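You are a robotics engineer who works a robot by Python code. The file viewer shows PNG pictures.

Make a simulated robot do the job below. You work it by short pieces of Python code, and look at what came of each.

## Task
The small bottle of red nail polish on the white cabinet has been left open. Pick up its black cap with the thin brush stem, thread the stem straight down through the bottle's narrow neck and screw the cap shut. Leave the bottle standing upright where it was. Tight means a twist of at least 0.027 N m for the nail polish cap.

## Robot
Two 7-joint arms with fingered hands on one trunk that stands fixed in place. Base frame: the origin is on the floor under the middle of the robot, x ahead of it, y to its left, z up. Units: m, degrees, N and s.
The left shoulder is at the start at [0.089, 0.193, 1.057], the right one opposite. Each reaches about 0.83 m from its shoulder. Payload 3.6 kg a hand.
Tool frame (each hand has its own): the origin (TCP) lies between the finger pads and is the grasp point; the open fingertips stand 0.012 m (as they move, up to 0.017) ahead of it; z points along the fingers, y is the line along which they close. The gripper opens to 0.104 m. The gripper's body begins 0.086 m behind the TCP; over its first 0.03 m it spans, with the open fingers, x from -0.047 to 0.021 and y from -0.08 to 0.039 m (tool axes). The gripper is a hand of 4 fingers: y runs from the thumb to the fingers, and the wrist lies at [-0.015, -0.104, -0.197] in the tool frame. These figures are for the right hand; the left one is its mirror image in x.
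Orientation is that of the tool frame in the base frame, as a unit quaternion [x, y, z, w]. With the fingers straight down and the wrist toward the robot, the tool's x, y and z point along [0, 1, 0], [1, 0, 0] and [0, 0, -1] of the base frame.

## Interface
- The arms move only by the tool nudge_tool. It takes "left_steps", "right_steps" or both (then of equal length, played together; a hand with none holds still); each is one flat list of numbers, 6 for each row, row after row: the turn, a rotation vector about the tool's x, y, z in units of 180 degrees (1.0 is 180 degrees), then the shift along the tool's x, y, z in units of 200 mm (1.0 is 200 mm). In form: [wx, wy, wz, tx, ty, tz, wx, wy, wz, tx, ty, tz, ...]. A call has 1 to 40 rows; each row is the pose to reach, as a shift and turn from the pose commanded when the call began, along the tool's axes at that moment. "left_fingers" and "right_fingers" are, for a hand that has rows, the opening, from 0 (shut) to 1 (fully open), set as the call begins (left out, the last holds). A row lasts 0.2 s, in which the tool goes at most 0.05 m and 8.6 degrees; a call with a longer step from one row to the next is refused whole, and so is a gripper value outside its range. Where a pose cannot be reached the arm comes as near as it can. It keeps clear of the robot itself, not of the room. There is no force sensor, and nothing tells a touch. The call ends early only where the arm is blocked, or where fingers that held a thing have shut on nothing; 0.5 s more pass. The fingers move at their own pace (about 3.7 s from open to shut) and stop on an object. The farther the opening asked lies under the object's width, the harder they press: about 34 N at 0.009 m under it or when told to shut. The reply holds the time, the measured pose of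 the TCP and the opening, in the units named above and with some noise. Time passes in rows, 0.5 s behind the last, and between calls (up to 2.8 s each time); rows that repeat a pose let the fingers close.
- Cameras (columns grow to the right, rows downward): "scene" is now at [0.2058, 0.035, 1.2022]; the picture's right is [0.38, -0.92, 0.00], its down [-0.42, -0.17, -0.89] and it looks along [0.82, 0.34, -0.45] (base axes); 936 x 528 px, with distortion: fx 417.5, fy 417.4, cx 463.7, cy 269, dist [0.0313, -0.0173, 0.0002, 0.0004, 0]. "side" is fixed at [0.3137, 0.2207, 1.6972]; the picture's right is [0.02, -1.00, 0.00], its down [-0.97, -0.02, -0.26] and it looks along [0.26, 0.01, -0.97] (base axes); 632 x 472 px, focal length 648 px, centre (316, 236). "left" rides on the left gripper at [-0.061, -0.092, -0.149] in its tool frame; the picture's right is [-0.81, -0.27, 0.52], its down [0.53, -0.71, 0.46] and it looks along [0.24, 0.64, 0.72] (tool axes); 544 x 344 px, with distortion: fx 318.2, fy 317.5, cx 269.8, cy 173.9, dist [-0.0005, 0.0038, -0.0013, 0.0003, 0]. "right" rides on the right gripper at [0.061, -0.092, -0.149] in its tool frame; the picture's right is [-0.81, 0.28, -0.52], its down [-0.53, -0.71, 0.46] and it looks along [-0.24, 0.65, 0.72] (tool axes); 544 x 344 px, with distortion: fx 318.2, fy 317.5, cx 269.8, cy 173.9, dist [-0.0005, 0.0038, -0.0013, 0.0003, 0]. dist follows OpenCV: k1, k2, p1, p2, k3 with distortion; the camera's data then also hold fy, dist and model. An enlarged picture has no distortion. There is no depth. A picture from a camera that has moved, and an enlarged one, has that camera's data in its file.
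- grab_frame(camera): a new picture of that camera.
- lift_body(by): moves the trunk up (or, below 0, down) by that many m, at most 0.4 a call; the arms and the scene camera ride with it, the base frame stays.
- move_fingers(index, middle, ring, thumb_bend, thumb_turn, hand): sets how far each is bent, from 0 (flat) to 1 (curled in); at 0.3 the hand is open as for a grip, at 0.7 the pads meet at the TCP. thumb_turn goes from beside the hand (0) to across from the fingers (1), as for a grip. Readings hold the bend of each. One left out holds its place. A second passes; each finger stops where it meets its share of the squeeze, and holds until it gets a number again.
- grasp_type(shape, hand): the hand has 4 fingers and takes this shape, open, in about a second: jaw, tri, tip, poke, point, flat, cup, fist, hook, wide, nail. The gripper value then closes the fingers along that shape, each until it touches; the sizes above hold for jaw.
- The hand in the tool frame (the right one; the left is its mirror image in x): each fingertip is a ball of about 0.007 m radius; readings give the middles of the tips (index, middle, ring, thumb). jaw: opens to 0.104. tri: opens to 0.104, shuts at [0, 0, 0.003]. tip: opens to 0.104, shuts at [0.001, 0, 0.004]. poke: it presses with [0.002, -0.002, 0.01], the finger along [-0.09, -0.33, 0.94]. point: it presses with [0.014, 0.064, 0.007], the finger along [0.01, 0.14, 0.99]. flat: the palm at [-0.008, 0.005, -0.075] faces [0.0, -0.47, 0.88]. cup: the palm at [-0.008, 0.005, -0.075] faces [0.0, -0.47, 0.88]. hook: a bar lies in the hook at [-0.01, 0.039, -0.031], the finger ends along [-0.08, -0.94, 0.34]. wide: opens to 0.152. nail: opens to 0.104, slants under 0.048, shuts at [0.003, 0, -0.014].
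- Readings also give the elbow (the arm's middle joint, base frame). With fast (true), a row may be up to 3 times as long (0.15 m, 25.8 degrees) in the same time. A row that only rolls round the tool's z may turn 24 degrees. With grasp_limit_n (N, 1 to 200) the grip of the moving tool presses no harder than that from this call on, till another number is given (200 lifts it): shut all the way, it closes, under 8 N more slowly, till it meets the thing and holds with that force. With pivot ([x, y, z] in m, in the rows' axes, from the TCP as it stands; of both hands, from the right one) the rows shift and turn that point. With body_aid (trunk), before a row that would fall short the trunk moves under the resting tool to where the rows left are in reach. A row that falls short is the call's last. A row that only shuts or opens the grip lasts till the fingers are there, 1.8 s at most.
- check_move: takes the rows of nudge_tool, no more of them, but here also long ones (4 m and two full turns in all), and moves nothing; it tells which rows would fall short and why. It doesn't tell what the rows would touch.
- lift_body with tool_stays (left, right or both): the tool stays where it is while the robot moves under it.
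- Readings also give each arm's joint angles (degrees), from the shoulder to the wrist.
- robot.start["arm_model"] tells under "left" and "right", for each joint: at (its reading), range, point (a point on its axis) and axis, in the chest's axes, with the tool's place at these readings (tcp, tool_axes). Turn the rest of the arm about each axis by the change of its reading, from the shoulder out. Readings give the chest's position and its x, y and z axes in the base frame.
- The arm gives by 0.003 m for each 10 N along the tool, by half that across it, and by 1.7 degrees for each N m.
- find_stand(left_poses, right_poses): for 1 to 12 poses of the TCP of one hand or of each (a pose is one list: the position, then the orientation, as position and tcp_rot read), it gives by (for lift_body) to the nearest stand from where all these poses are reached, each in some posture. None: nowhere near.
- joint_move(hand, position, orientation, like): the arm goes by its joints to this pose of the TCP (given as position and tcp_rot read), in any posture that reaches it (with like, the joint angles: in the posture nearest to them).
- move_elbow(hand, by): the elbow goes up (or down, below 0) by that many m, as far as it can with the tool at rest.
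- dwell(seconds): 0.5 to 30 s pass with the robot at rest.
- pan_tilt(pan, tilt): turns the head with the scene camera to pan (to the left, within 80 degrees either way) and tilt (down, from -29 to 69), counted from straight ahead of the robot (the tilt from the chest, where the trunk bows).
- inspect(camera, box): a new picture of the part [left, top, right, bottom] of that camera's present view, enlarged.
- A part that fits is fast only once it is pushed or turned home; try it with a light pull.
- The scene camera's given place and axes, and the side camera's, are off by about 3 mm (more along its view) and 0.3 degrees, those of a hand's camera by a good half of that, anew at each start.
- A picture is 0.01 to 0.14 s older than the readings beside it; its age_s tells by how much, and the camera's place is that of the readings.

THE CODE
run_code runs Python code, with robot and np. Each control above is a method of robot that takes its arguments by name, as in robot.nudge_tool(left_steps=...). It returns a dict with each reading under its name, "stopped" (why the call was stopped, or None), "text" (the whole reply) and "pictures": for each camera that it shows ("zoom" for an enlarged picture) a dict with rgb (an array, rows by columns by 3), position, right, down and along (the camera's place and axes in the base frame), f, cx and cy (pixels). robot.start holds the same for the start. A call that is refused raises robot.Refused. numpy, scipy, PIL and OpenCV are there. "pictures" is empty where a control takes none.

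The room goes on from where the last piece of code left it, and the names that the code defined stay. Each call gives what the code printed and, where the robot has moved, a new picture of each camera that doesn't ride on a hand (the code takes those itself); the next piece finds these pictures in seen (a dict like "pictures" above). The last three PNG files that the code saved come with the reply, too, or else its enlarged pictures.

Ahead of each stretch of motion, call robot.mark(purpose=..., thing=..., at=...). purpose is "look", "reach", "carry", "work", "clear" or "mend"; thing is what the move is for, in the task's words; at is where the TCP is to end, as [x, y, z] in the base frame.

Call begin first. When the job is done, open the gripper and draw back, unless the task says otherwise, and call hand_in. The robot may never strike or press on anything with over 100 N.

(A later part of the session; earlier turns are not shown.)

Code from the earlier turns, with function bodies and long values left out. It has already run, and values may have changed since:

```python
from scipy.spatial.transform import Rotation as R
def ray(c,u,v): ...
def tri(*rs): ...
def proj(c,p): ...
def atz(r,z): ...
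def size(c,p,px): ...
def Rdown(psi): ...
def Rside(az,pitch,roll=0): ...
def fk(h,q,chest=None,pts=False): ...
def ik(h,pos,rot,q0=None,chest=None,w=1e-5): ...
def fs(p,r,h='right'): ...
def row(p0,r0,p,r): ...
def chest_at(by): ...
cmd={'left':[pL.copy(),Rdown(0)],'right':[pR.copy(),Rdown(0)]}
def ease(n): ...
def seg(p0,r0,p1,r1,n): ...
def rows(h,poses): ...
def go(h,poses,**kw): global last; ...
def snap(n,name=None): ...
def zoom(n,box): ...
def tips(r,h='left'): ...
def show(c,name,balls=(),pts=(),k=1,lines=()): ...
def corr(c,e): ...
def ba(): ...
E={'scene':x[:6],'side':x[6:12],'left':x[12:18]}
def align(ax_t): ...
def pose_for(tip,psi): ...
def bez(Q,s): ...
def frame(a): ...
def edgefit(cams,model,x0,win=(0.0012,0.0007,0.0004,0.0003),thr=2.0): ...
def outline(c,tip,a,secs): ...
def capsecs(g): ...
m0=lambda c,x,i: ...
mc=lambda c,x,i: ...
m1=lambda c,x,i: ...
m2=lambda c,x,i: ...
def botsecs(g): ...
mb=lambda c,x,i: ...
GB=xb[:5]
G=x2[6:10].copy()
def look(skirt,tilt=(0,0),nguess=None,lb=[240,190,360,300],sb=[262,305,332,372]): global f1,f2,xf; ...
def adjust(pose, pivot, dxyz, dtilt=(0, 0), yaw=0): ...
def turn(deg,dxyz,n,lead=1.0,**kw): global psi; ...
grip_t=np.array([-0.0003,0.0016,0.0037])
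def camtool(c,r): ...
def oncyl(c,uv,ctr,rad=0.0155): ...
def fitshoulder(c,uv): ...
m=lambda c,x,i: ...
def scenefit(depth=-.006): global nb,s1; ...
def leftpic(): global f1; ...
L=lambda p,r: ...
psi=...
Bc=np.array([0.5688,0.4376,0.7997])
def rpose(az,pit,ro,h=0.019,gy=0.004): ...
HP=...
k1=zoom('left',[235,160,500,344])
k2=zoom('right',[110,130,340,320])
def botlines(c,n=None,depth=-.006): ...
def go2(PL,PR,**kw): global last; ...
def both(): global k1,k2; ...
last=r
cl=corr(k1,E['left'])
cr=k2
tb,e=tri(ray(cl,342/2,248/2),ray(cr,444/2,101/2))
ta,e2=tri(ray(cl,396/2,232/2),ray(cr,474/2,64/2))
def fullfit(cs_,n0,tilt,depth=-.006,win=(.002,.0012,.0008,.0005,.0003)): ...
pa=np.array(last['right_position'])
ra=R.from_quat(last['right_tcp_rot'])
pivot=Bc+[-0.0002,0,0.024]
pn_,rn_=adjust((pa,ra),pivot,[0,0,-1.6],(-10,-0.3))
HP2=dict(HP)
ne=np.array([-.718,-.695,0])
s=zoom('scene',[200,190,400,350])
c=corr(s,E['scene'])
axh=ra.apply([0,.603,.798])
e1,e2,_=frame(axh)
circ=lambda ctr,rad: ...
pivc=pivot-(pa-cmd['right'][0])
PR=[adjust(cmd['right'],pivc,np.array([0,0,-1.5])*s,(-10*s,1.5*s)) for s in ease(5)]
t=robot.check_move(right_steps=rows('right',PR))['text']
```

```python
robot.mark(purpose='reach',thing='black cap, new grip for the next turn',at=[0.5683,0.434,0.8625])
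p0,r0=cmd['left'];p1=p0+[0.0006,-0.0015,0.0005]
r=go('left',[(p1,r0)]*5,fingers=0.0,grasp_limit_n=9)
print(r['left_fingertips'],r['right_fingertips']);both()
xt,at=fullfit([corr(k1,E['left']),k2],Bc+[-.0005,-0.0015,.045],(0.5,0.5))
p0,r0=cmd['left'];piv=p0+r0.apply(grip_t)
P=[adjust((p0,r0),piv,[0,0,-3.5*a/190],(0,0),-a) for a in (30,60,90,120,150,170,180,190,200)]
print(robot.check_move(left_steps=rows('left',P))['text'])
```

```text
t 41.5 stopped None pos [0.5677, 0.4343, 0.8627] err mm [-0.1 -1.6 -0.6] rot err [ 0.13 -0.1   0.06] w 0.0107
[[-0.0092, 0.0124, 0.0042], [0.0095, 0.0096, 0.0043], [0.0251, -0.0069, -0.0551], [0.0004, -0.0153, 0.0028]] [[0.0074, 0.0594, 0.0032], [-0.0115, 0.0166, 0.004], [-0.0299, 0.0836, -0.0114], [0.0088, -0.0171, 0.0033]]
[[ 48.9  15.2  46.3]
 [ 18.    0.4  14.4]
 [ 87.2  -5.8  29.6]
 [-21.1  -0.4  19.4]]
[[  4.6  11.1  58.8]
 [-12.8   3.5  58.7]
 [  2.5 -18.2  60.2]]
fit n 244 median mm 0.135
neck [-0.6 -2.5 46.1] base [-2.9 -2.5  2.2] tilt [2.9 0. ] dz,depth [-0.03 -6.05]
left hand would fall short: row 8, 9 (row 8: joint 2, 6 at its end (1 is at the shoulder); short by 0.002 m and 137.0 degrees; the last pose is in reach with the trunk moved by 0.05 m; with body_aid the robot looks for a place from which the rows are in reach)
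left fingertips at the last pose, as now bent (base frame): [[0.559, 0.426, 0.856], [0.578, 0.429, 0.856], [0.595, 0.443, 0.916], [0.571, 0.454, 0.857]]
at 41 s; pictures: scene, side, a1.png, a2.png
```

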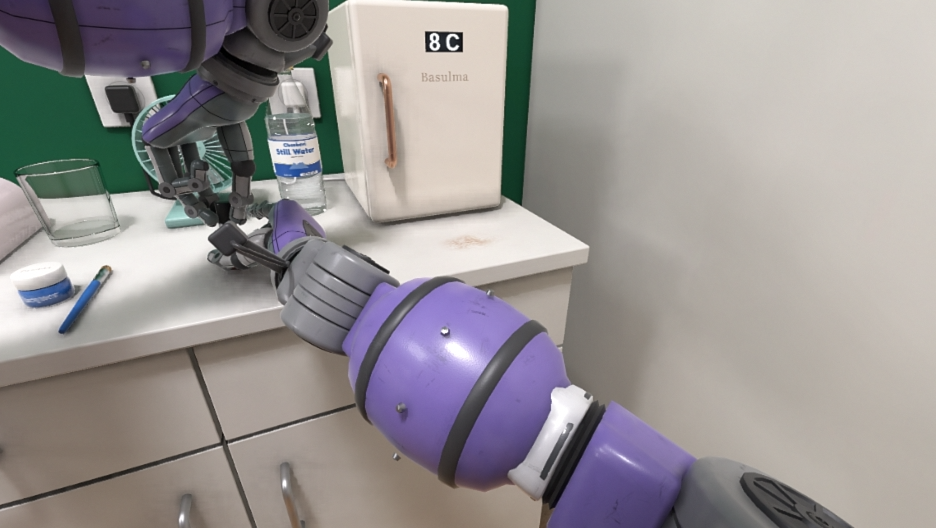

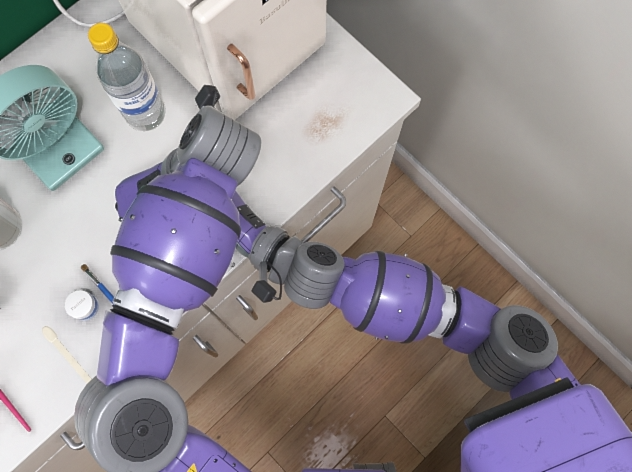

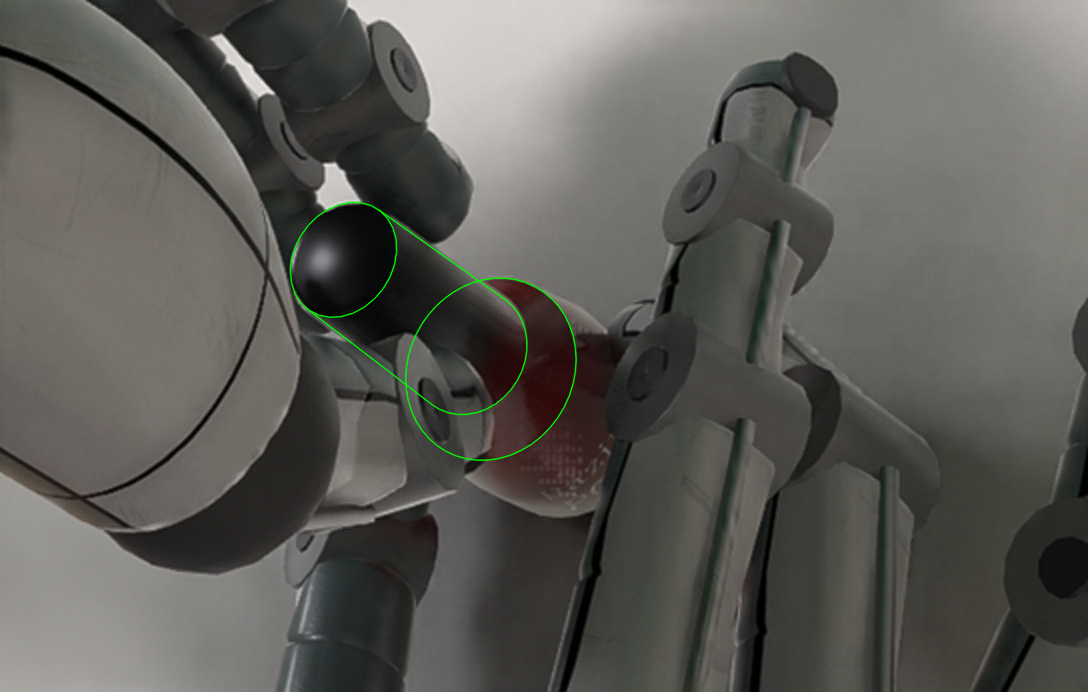

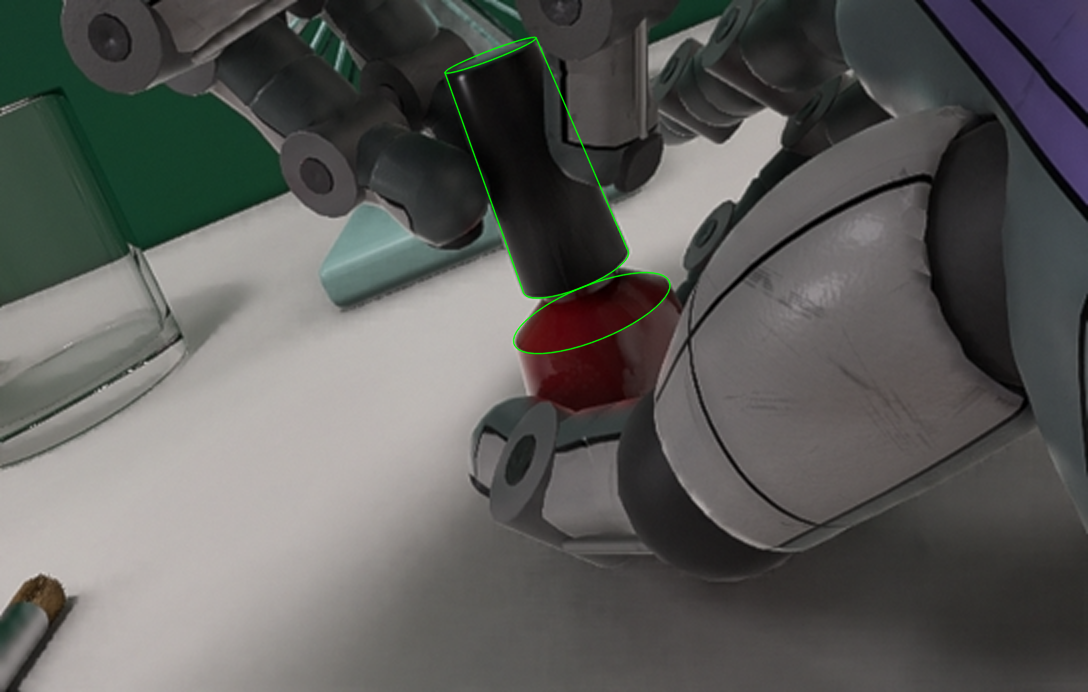

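```python
grip_t=np.array([-0.0013,0.0002,0.0037])
robot.mark(purpose='work',thing='screw the nail polish cap shut',at=[0.567,0.435,0.859])
p0,r0=cmd['left'];piv=p0+r0.apply(grip_t)
P=[adjust((p0,r0),piv,np.array([-1.6,0,-1.6])*min(1,s*3)+[0,0,-1.2*s],(0,0),-125*s) for s in ease(19)]
r=go('left',P);psi-=125
print(r['left_fingertips'],r['right_fingertips'],r['left_elbow'],r['left_joint angles']);both()
def depthR(x0,save='a2'):
    # fit in the right hand's camera alone: neck shift (2), lean (2), depth
    global k3
    k3=zoom('right',[215,132,300,250]);c=k3
    def m(c,x,i):
        a=np.array([x[2],x[3],.06]);a/=np.linalg.norm(a);n=x0[:3]+x[0]*c['right']+x[1]*c['down']
        return outline(c,n+a*(x[4]-G[0]),a,capsecs(G)[:1])+outline(c,n,a,[(GB[2],GB[3],GB[2]+1e-4,GB[3],30,0,0)])
    x=edgefit([c],m,[0,0,x0[3],x0[4],x0[6]],win=(.0015,.001,.0006,.0004,.0003),thr=1.5)
    print('depth mm',round(x[4]*1000,2),'tilt',np.degrees(x[2:4]/.06).round(1));show(c,save,k=2,lines=m(c,x,0));return x
xt,at=fullfit([corr(k1,E['left']),k2],Bc+[-.001,-0.0025,.045],(1.5,0),depth=-.007)
xd=depthR(xt,'a0')
```

```text
t 45.7 stopped None pos [0.5688, 0.4365, 0.8622] err mm [ 1.1 -1.2  1.7] rot err [0.25 0.04 0.21] w 0.0097
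[[-0.0085, 0.0109, 0.0037], [0.0081, 0.0092, 0.0037], [0.0265, -0.0043, -0.0663], [-0.0001, -0.013, 0.0035]] [[0.0074, 0.0594, 0.0032], [-0.0103, 0.0159, 0.0034], [-0.0299, 0.0836, -0.0114], [0.0088, -0.0171, 0.0033]] [0.2036, 0.4901, 0.961] [15.5, 105.8, 47.6, 84.3, 111.0, -72.6, -13.5]
[[ 48.7  15.2  46.6]
 [ 16.8   0.1  15.6]
 [ 87.1  -5.9  30. ]
 [-21.2  -0.4  19.5]]
[[  7.4 -12.8  58.7]
 [ 11.4   3.4  58.8]
 [-12.3   3.2  59. ]]
fit n 242 median mm 0.091
neck [-1.6 -2.8 45.5] base [-3.1 -1.4  1.5] tilt [ 2.  -1.8] dz,depth [ 0.83 -7.1 ]
fit n 110 median mm 0.072
depth mm -7.36 tilt [ 1.  -2.9]
at 46 s; pictures: scene, side, a1.png, a2.png, a0.png
```

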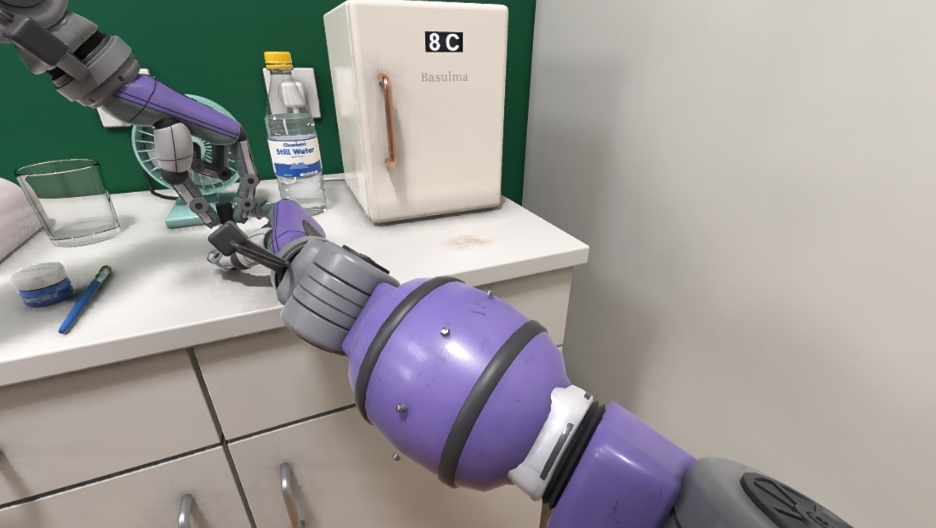

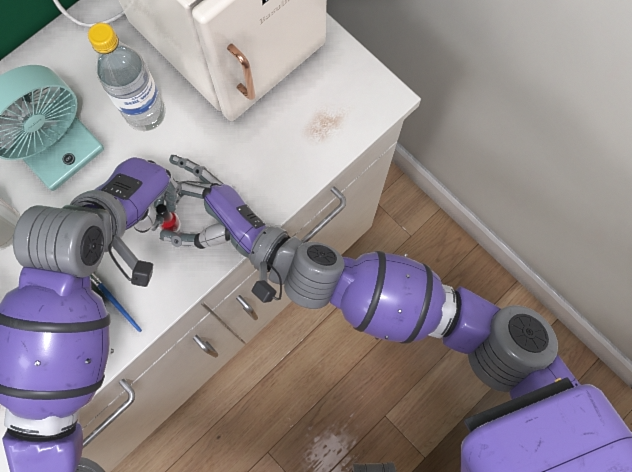

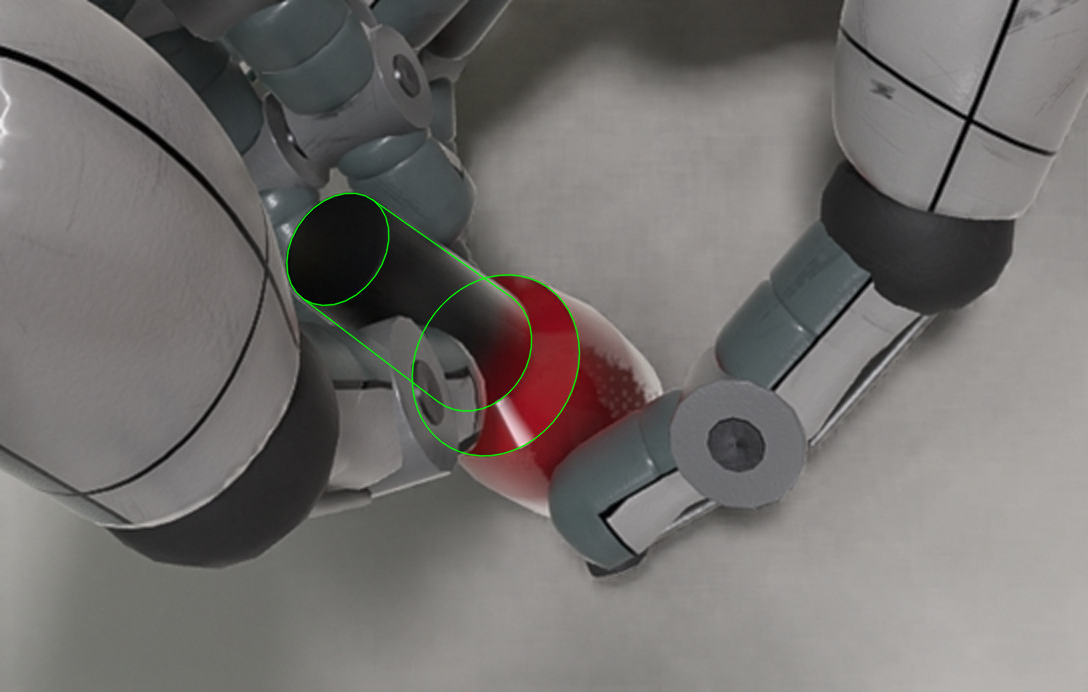

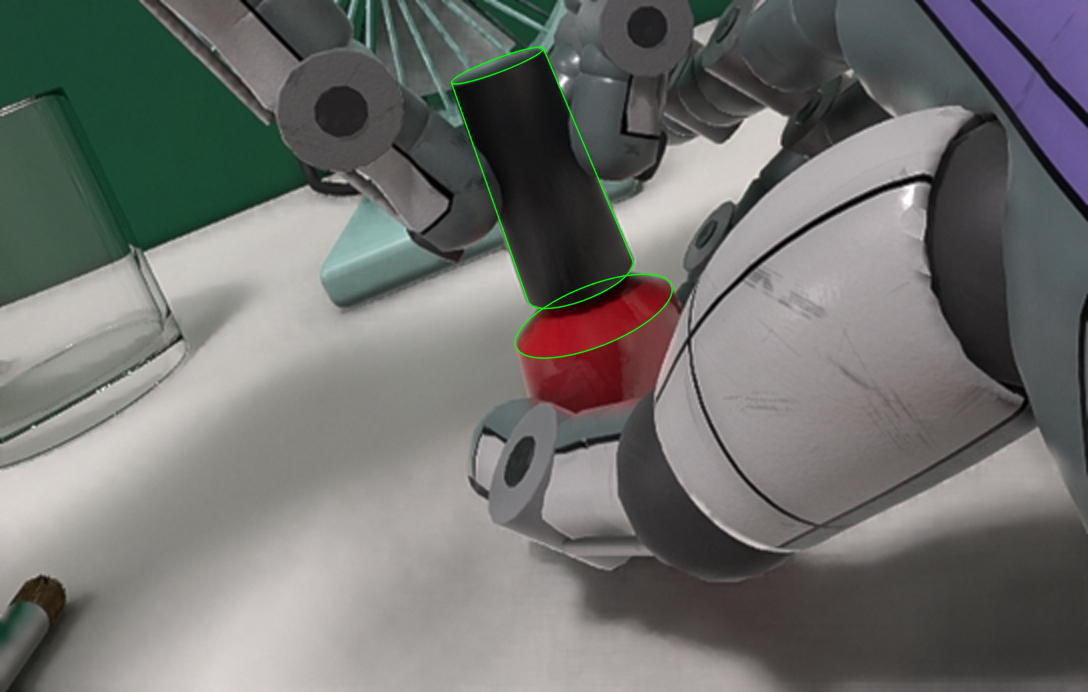

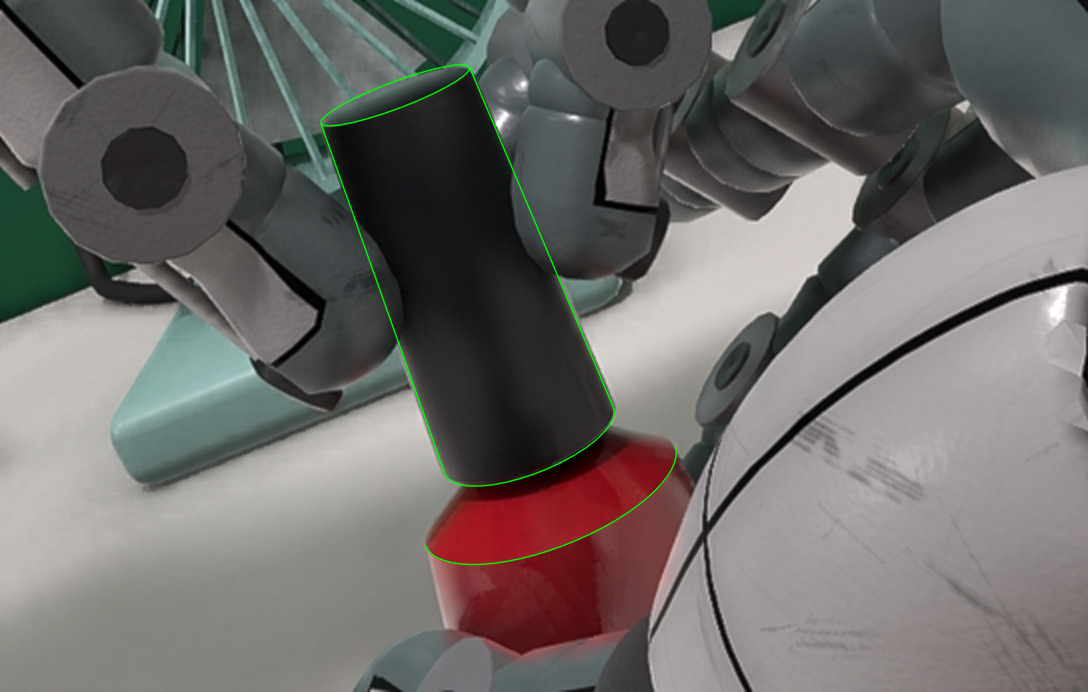

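```python
k3a=k3;k1a=zoom('left',[250,195,340,290])
p0,r0=cmd['left'];grip_t=np.array([-0.0008,0.0005,0.0037]);piv=p0+r0.apply(grip_t)
P=[adjust((p0,r0),piv,np.array([-0.5,0.7,-0.4])*s,(0,0),-54*s) for s in ease(9)]
t=robot.check_move(left_steps=rows('left',P))['text'];print(t)
if t.startswith('every'):
    r=go('left',P);psi-=54
    print(r['left_fingertips'],r['right_fingertips'],r['left_elbow'],r['left_joint angles']);both()
    xt,at=fullfit([corr(k1,E['left']),k2],Bc+[-.0015,-0.0025,.045],(1.5,-1),depth=-.0075)
    xd=depthR(xt,'a0')
```

```text
every row is in reach
left fingertips at the last pose, as now bent (base frame): [[0.564, 0.425, 0.856], [0.579, 0.431, 0.857], [0.593, 0.449, 0.926], [0.566, 0.45, 0.857]]
t 47.9 stopped None pos [0.5691, 0.4364, 0.8608] err mm [ 1.1 -1.8  0.7] rot err [-0.21 -0.15 -0.02] w 0.0084
[[-0.0094, 0.0125, 0.0036], [0.0081, 0.0092, 0.0037], [0.0265, -0.0043, -0.0663], [-0.0012, -0.0125, 0.0023]] [[0.0074, 0.0594, 0.0032], [-0.0109, 0.0152, 0.0026], [-0.0299, 0.0836, -0.0114], [0.0088, -0.0171, 0.0033]] [0.2949, 0.4406, 0.9817] [-7.3, 122.9, 56.4, 45.9, 142.5, -100.4, -81.2]
[[ 48.8  15.5  46.3]
 [ 16.5  -0.7  14.8]
 [ 87.2  -5.6  29.7]
 [-21.1  -0.1  19.2]]
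[[ -5.3 -15.8  57.5]
 [ 10.6  -7.8  57.5]
 [ -4.3  10.5  58.7]]
fit n 155 median mm 0.15
neck [-2.5 -3.  45.8] base [-4.1 -3.9  1.8] tilt [2.1 1.2] dz,depth [-0.09 -7.54]
fit n 88 median mm 0.06
depth mm -7.72 tilt [-0.2 -1. ]
at 48 s; pictures: scene, side, a1.png, a2.png, a0.png
```

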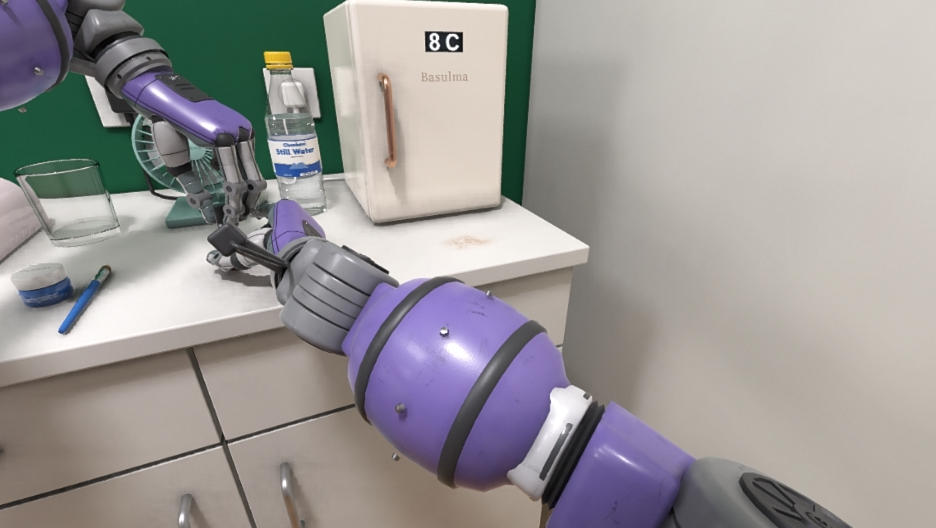

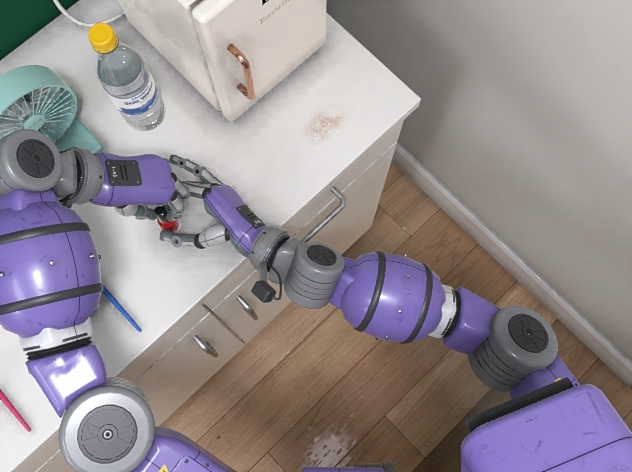

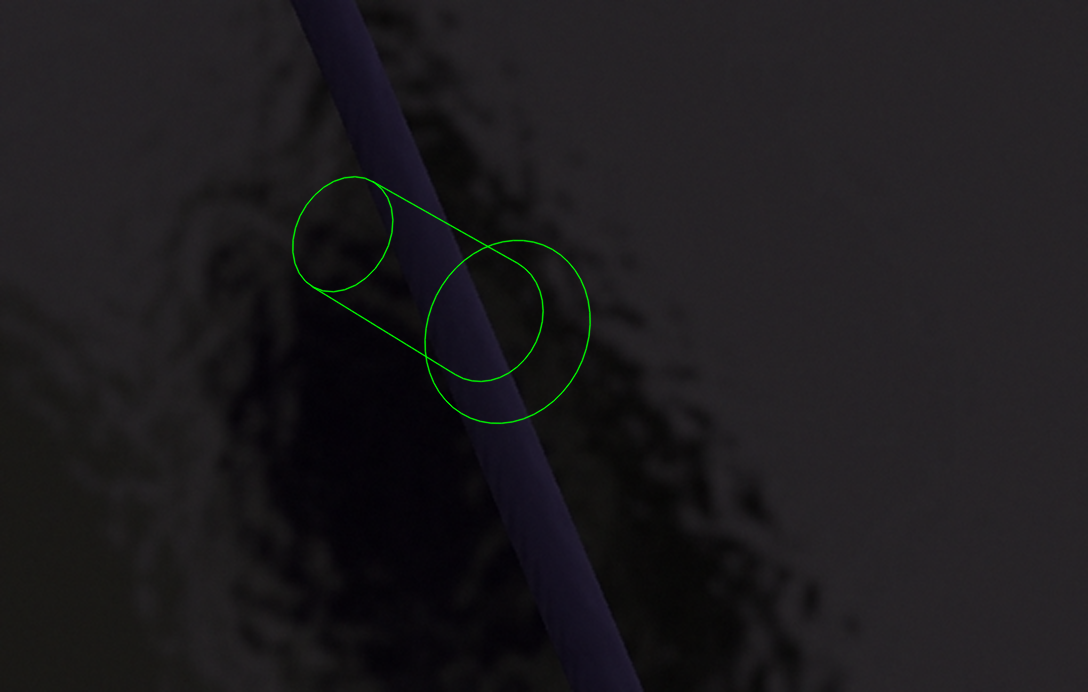

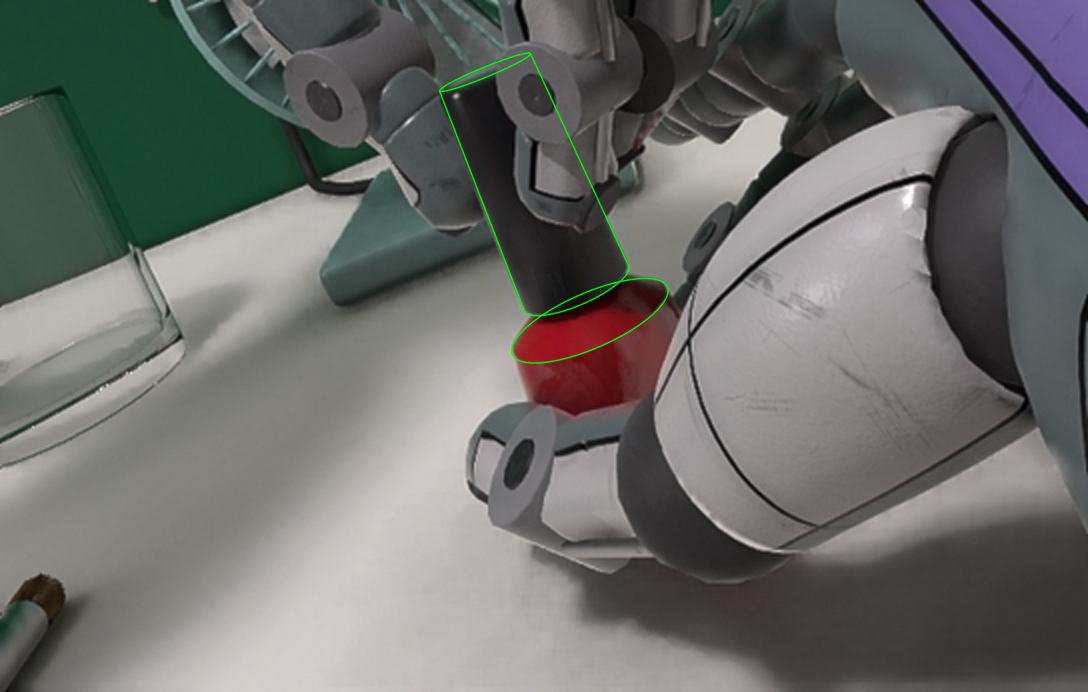

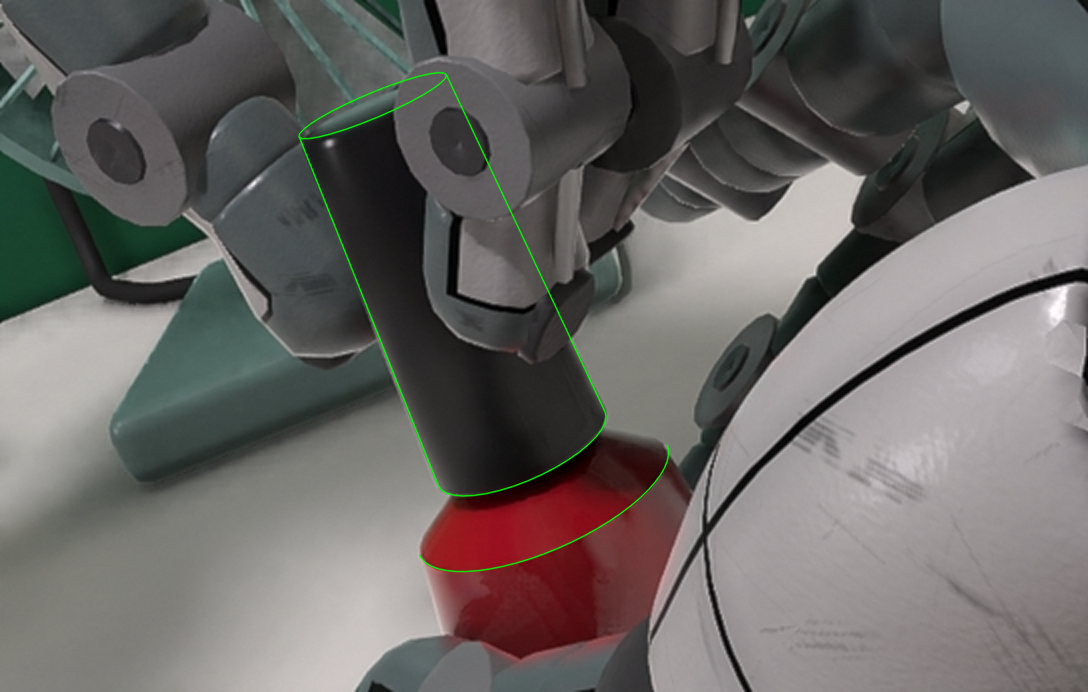

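```python
p0,r0=cmd['left'];p1=p0+[0.0,-0.0012,0.004]
P=[(p0+[0,0,.0005],r0),(p0+[0,0,.001],r0),(p0+[0,-.0004,.0025],r0),(p1,r0)]+[(p1,R.from_rotvec([0,0,np.radians(149*s)])*r0) for s in ease(13)]
t=robot.check_move(left_steps=rows('left',P))['text'];print(t)
if t.startswith('every'):
    robot.mark(purpose='reach',thing='black cap, new grip for the last turn',at=[0.568,0.435,0.864])
    r=go('left',P,fingers=0.26);psi+=149
    print(psi,r['left_fingertips'],r['right_fingertips'],r['left_elbow'],r['left_joint angles']);both()
    xt,at=fullfit([corr(k1,E['left']),k2],Bc+[-.0015,-0.0025,.045],(1.5,-1),depth=-.0075)
    xd=depthR(xt,'a0')
```

```text
every row is in reach
left fingertips at the last pose, as now bent (base frame): [[0.581, 0.446, 0.86], [0.564, 0.447, 0.861], [0.543, 0.439, 0.93], [0.567, 0.424, 0.861]]
t 52.6 stopped None pos [0.5693, 0.4361, 0.8643] err mm [ 1.3 -0.9  0.2] rot err [-0.13 -0.1   0.18] w 0.0267
75 [[-0.009, 0.0214, 0.0043], [0.0088, 0.0201, 0.0039], [0.0252, -0.0072, -0.056], [-0.0001, -0.021, 0.0026]] [[0.0074, 0.0594, 0.0032], [-0.0109, 0.0152, 0.0026], [-0.0299, 0.0836, -0.0114], [0.0088, -0.0171, 0.0033]] [0.2571, 0.4289, 1.0412] [15.1, 127.0, 37.2, 92.4, 85.1, -95.5, 96.5]
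[[ 48.7  15.4  46.4]
 [ 16.4  -0.8  14.9]
 [ 87.1  -5.7  29.8]
 [-21.2  -0.2  19.3]]
[[ 14.7  16.9  60.3]
 [ -2.9  20.2  60.6]
 [ -4.8 -21.8  62. ]]
fit n 229 median mm 0.12
neck [-1.8 -1.1 46.1] base [-3.4 -2.   2.1] tilt [2.1 1.1] dz,depth [ 0.85 -7.52]
fit n 106 median mm 0.083
depth mm -7.67 tilt [1.7 0.8]
at 53 s; pictures: scene, side, a1.png, a2.png, a0.png
```

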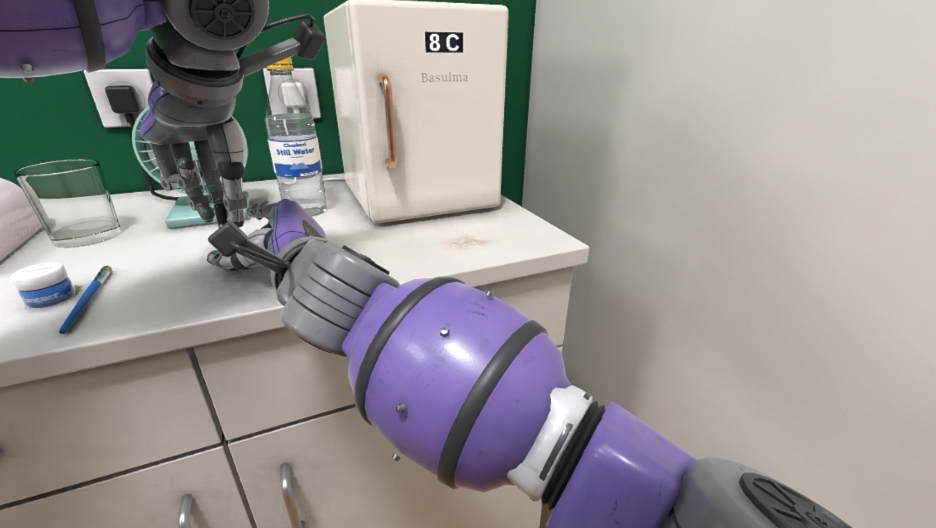

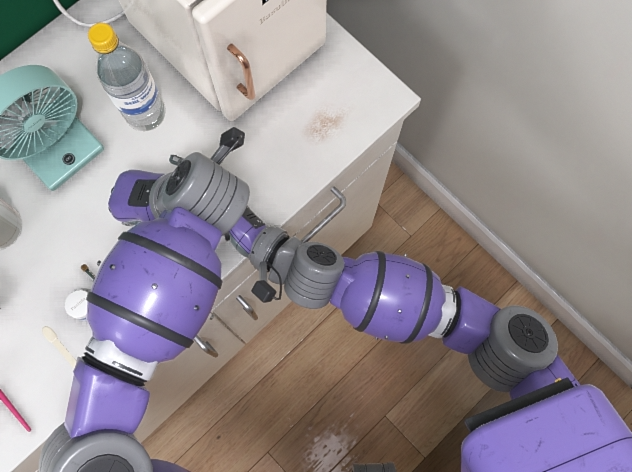

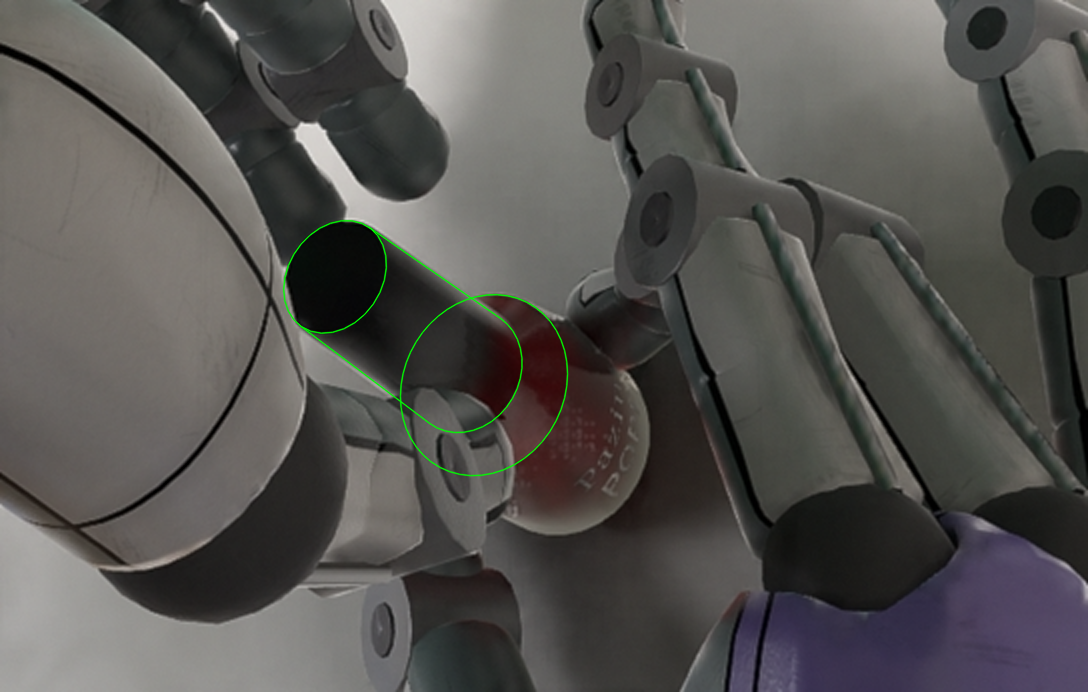

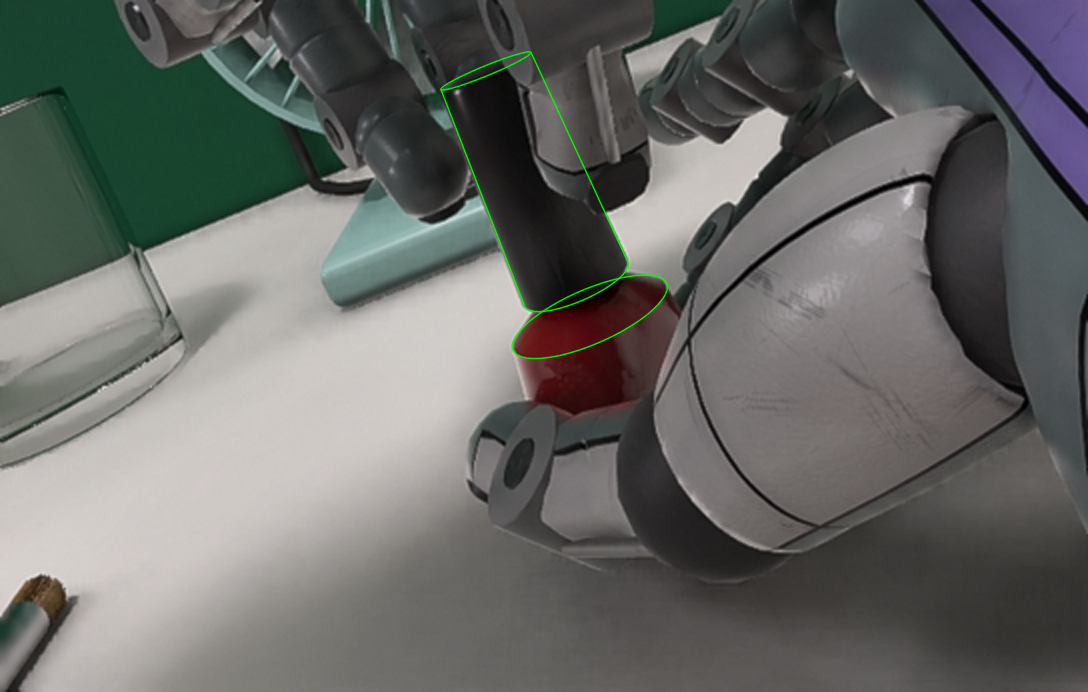

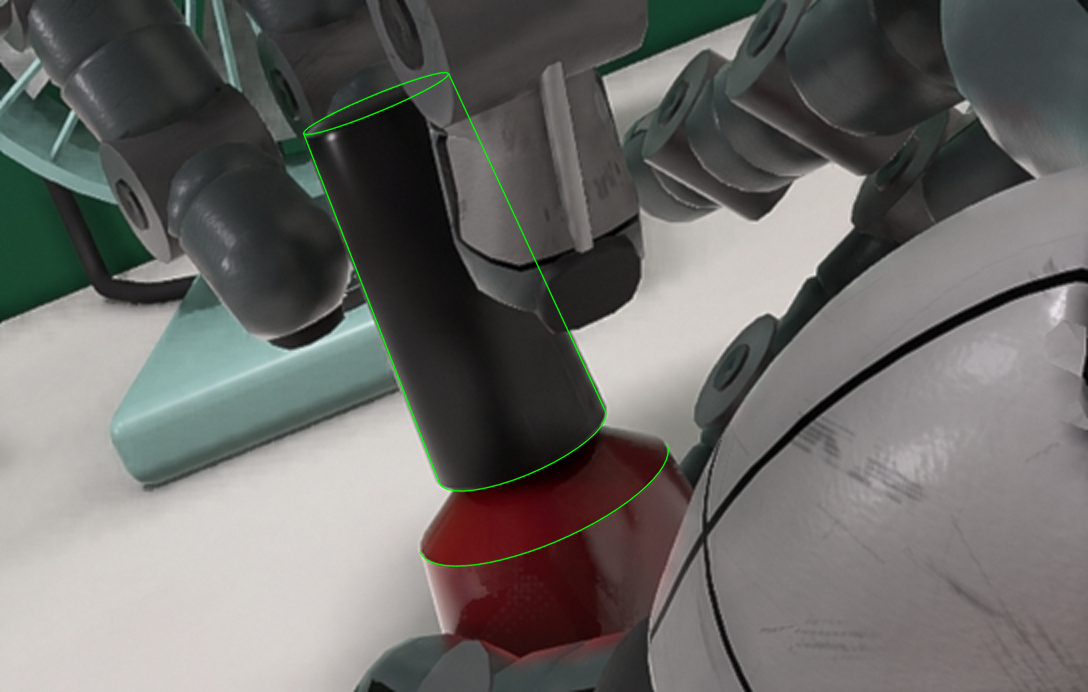

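```python
print('label',oncyl(corr(k1,E['left']),(610/2,491/2),xt[:3]-at*0.033+[0,0,.033]))
p0,r0=cmd['left'];p1=p0+[-0.0017,-0.0002,-0.001]
r=go('left',[(p1,r0)]*4,fingers=0.0,grasp_limit_n=9);print(r['left_fingertips'])
robot.mark(purpose='work',thing='screw the nail polish cap tight',at=[0.567,0.436,0.863])
grip_t=np.array([-0.0002,0.0007,0.0037])
r=turn(50,[0,0,-0.6],8)
print(r['right_fingertips']);both()
xt,at=fullfit([corr(k1,E['left']),k2],xt[:3],(2,0),depth=-.0079)
xd=depthR(xt,'a0')
```

```text
label (np.float64(-81.1), np.float64(-32.5))
t 53.9 stopped None pos [0.5676, 0.4368, 0.8634] err mm [1.3 0.  0.3] rot err [-0.03 -0.23 -0.06] w 0.0072
[[-0.0089, 0.0107, 0.0041], [0.0087, 0.0094, 0.0047], [0.0248, -0.007, -0.0575], [0.0004, -0.0139, 0.0022]]
t 56.0 stopped None pos [0.567, 0.4365, 0.8634] err mm [ 1.1 -0.8  0.9] rot err [ 0.04 -0.16 -0.09] w 0.0066
psi 25 [[-0.0087, 0.0107, 0.0033], [0.0084, 0.0078, 0.0039], [0.0253, -0.0048, -0.0652], [-0.0008, -0.013, 0.0035]] [23.9, 109.0, 39.1, 99.2, 84.5, -77.4, 45.9]
[[0.0074, 0.0594, 0.0032], [-0.0109, 0.0152, 0.0026], [-0.0299, 0.0836, -0.0114], [0.0088, -0.0171, 0.0033]]
[[ 48.8  15.4  46.3]
 [ 16.4  -0.6  14.9]
 [ 87.1  -5.7  29.7]
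 [-21.2   0.1  19.3]]
[[ 11.6  -4.5  60.4]
 [  1.7   9.8  59.8]
 [-13.2  -7.3  60.2]]
fit n 229 median mm 0.139
neck [-2.  -3.1 46. ] base [-3.  -2.6  2. ] tilt [ 1.4 -0.6] dz,depth [-0.25 -7.94]
fit n 99 median mm 0.064
depth mm -8.05 tilt [ 0.6 -1.7]
at 56 s; pictures: scene, side, a1.png, a2.png, a0.png
```

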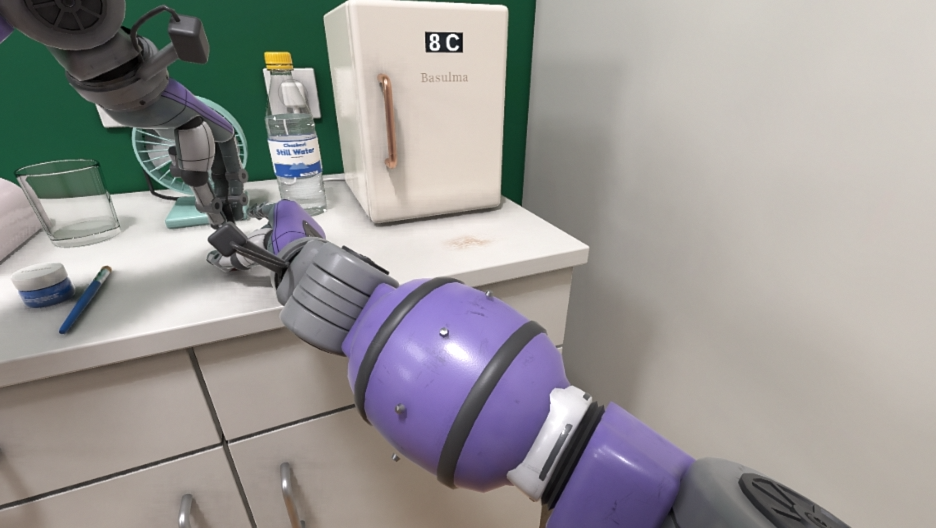

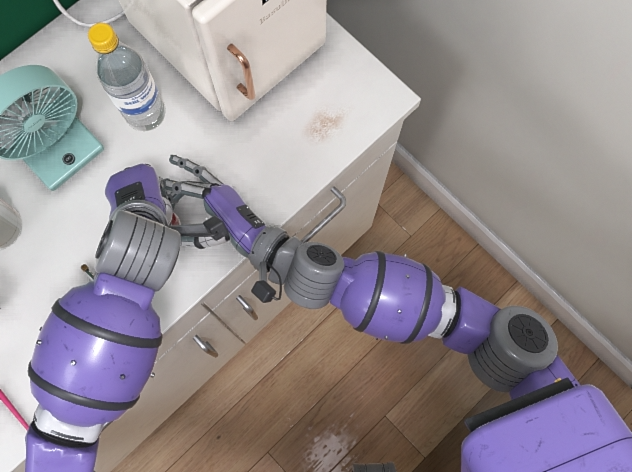

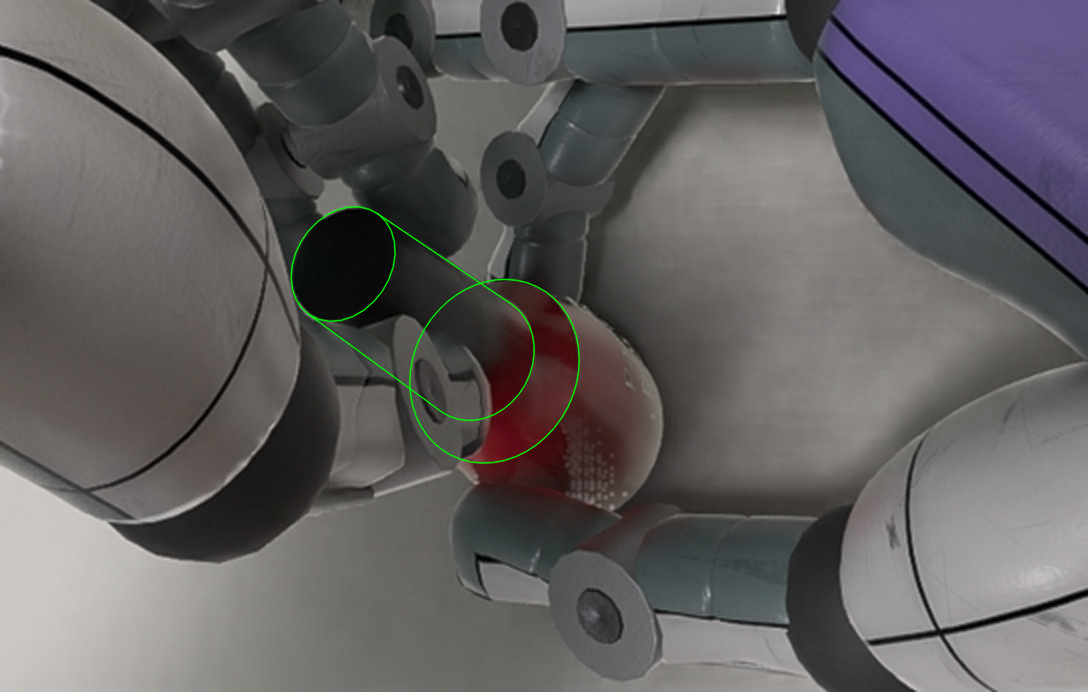

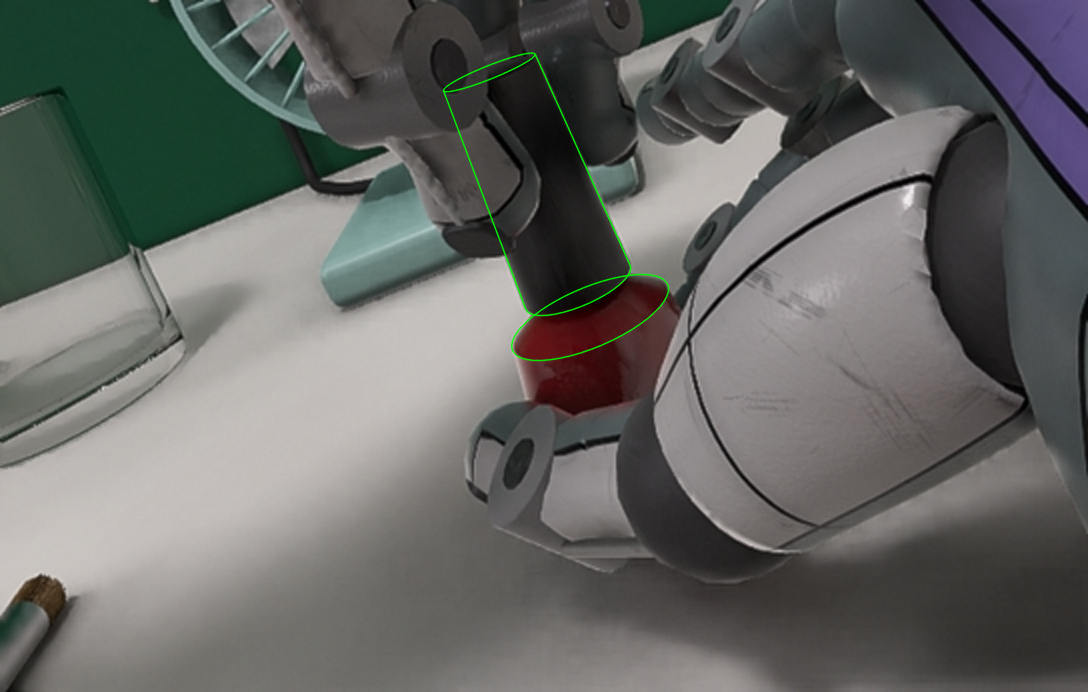

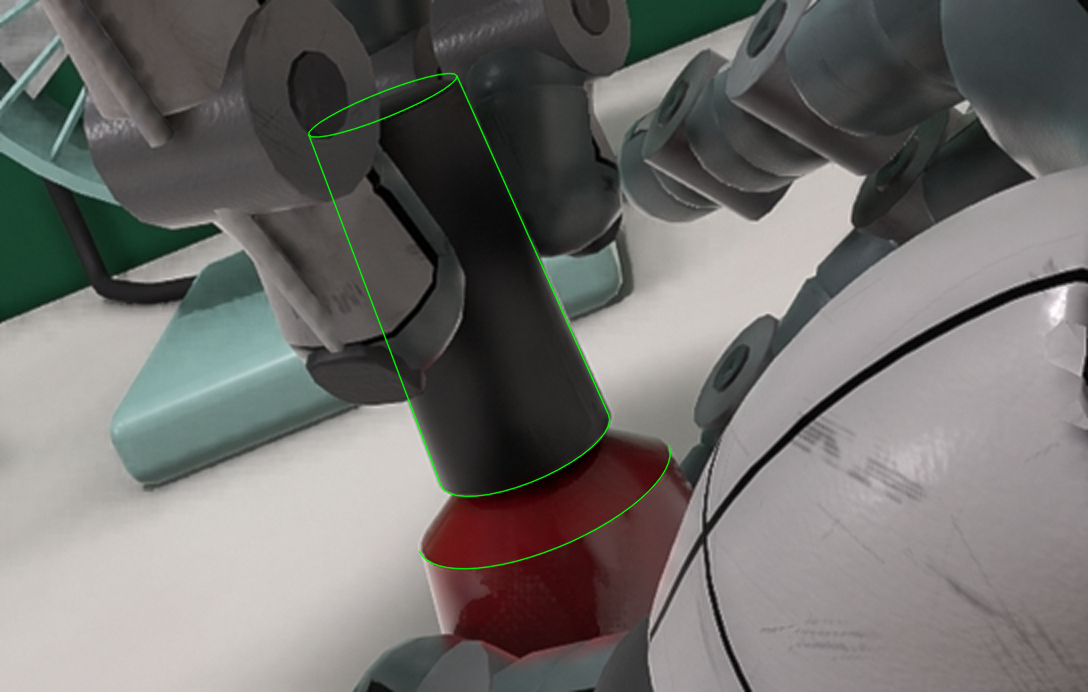

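```python
grip_t=np.array([-0.0006,0.0,0.0037])
r=turn(50,[0,0.3,-0.3],8)
print(r['right_fingertips']);both()
xt,at=fullfit([corr(k1,E['left']),k2],xt[:3],(1.5,0),depth=-.0081)
xd=depthR(xt,'a0')
```

```text
t 57.9 stopped None pos [0.5678, 0.4373, 0.8644] err mm [ 1.3 -0.3  2.2] rot err [ 0.06 -0.1   0.35] w 0.005
psi -25 [[-0.0089, 0.0111, 0.0044], [0.0079, 0.005, 0.0037], [0.0253, -0.0048, -0.0652], [0.0026, -0.0107, 0.002]] [16.1, 107.0, 45.4, 81.5, 115.9, -72.8, -20.8]
[[0.0074, 0.0594, 0.0032], [-0.0111, 0.0147, 0.0018], [-0.0299, 0.0836, -0.0114], [0.0097, -0.0182, 0.0033]]
[[ 47.4  16.3  47.6]
 [ 14.7  -0.6  16.2]
 [ 85.7  -4.8  31. ]
 [-23.9   1.1  20.9]]
[[  5.4 -13.   60.3]
 [  6.8   4.8  61. ]
 [ -9.6   6.5  62.7]]
fit n 254 median mm 0.107
neck [-2.9 -2.7 45.1] base [-3.9 -1.   1.2] tilt [ 1.2 -2.3] dz,depth [ 0.88 -7.94]
fit n 114 median mm 0.066
depth mm -8.03 tilt [ 0.7 -2.6]
at 58 s; pictures: scene, side, a1.png, a2.png, a0.png
```

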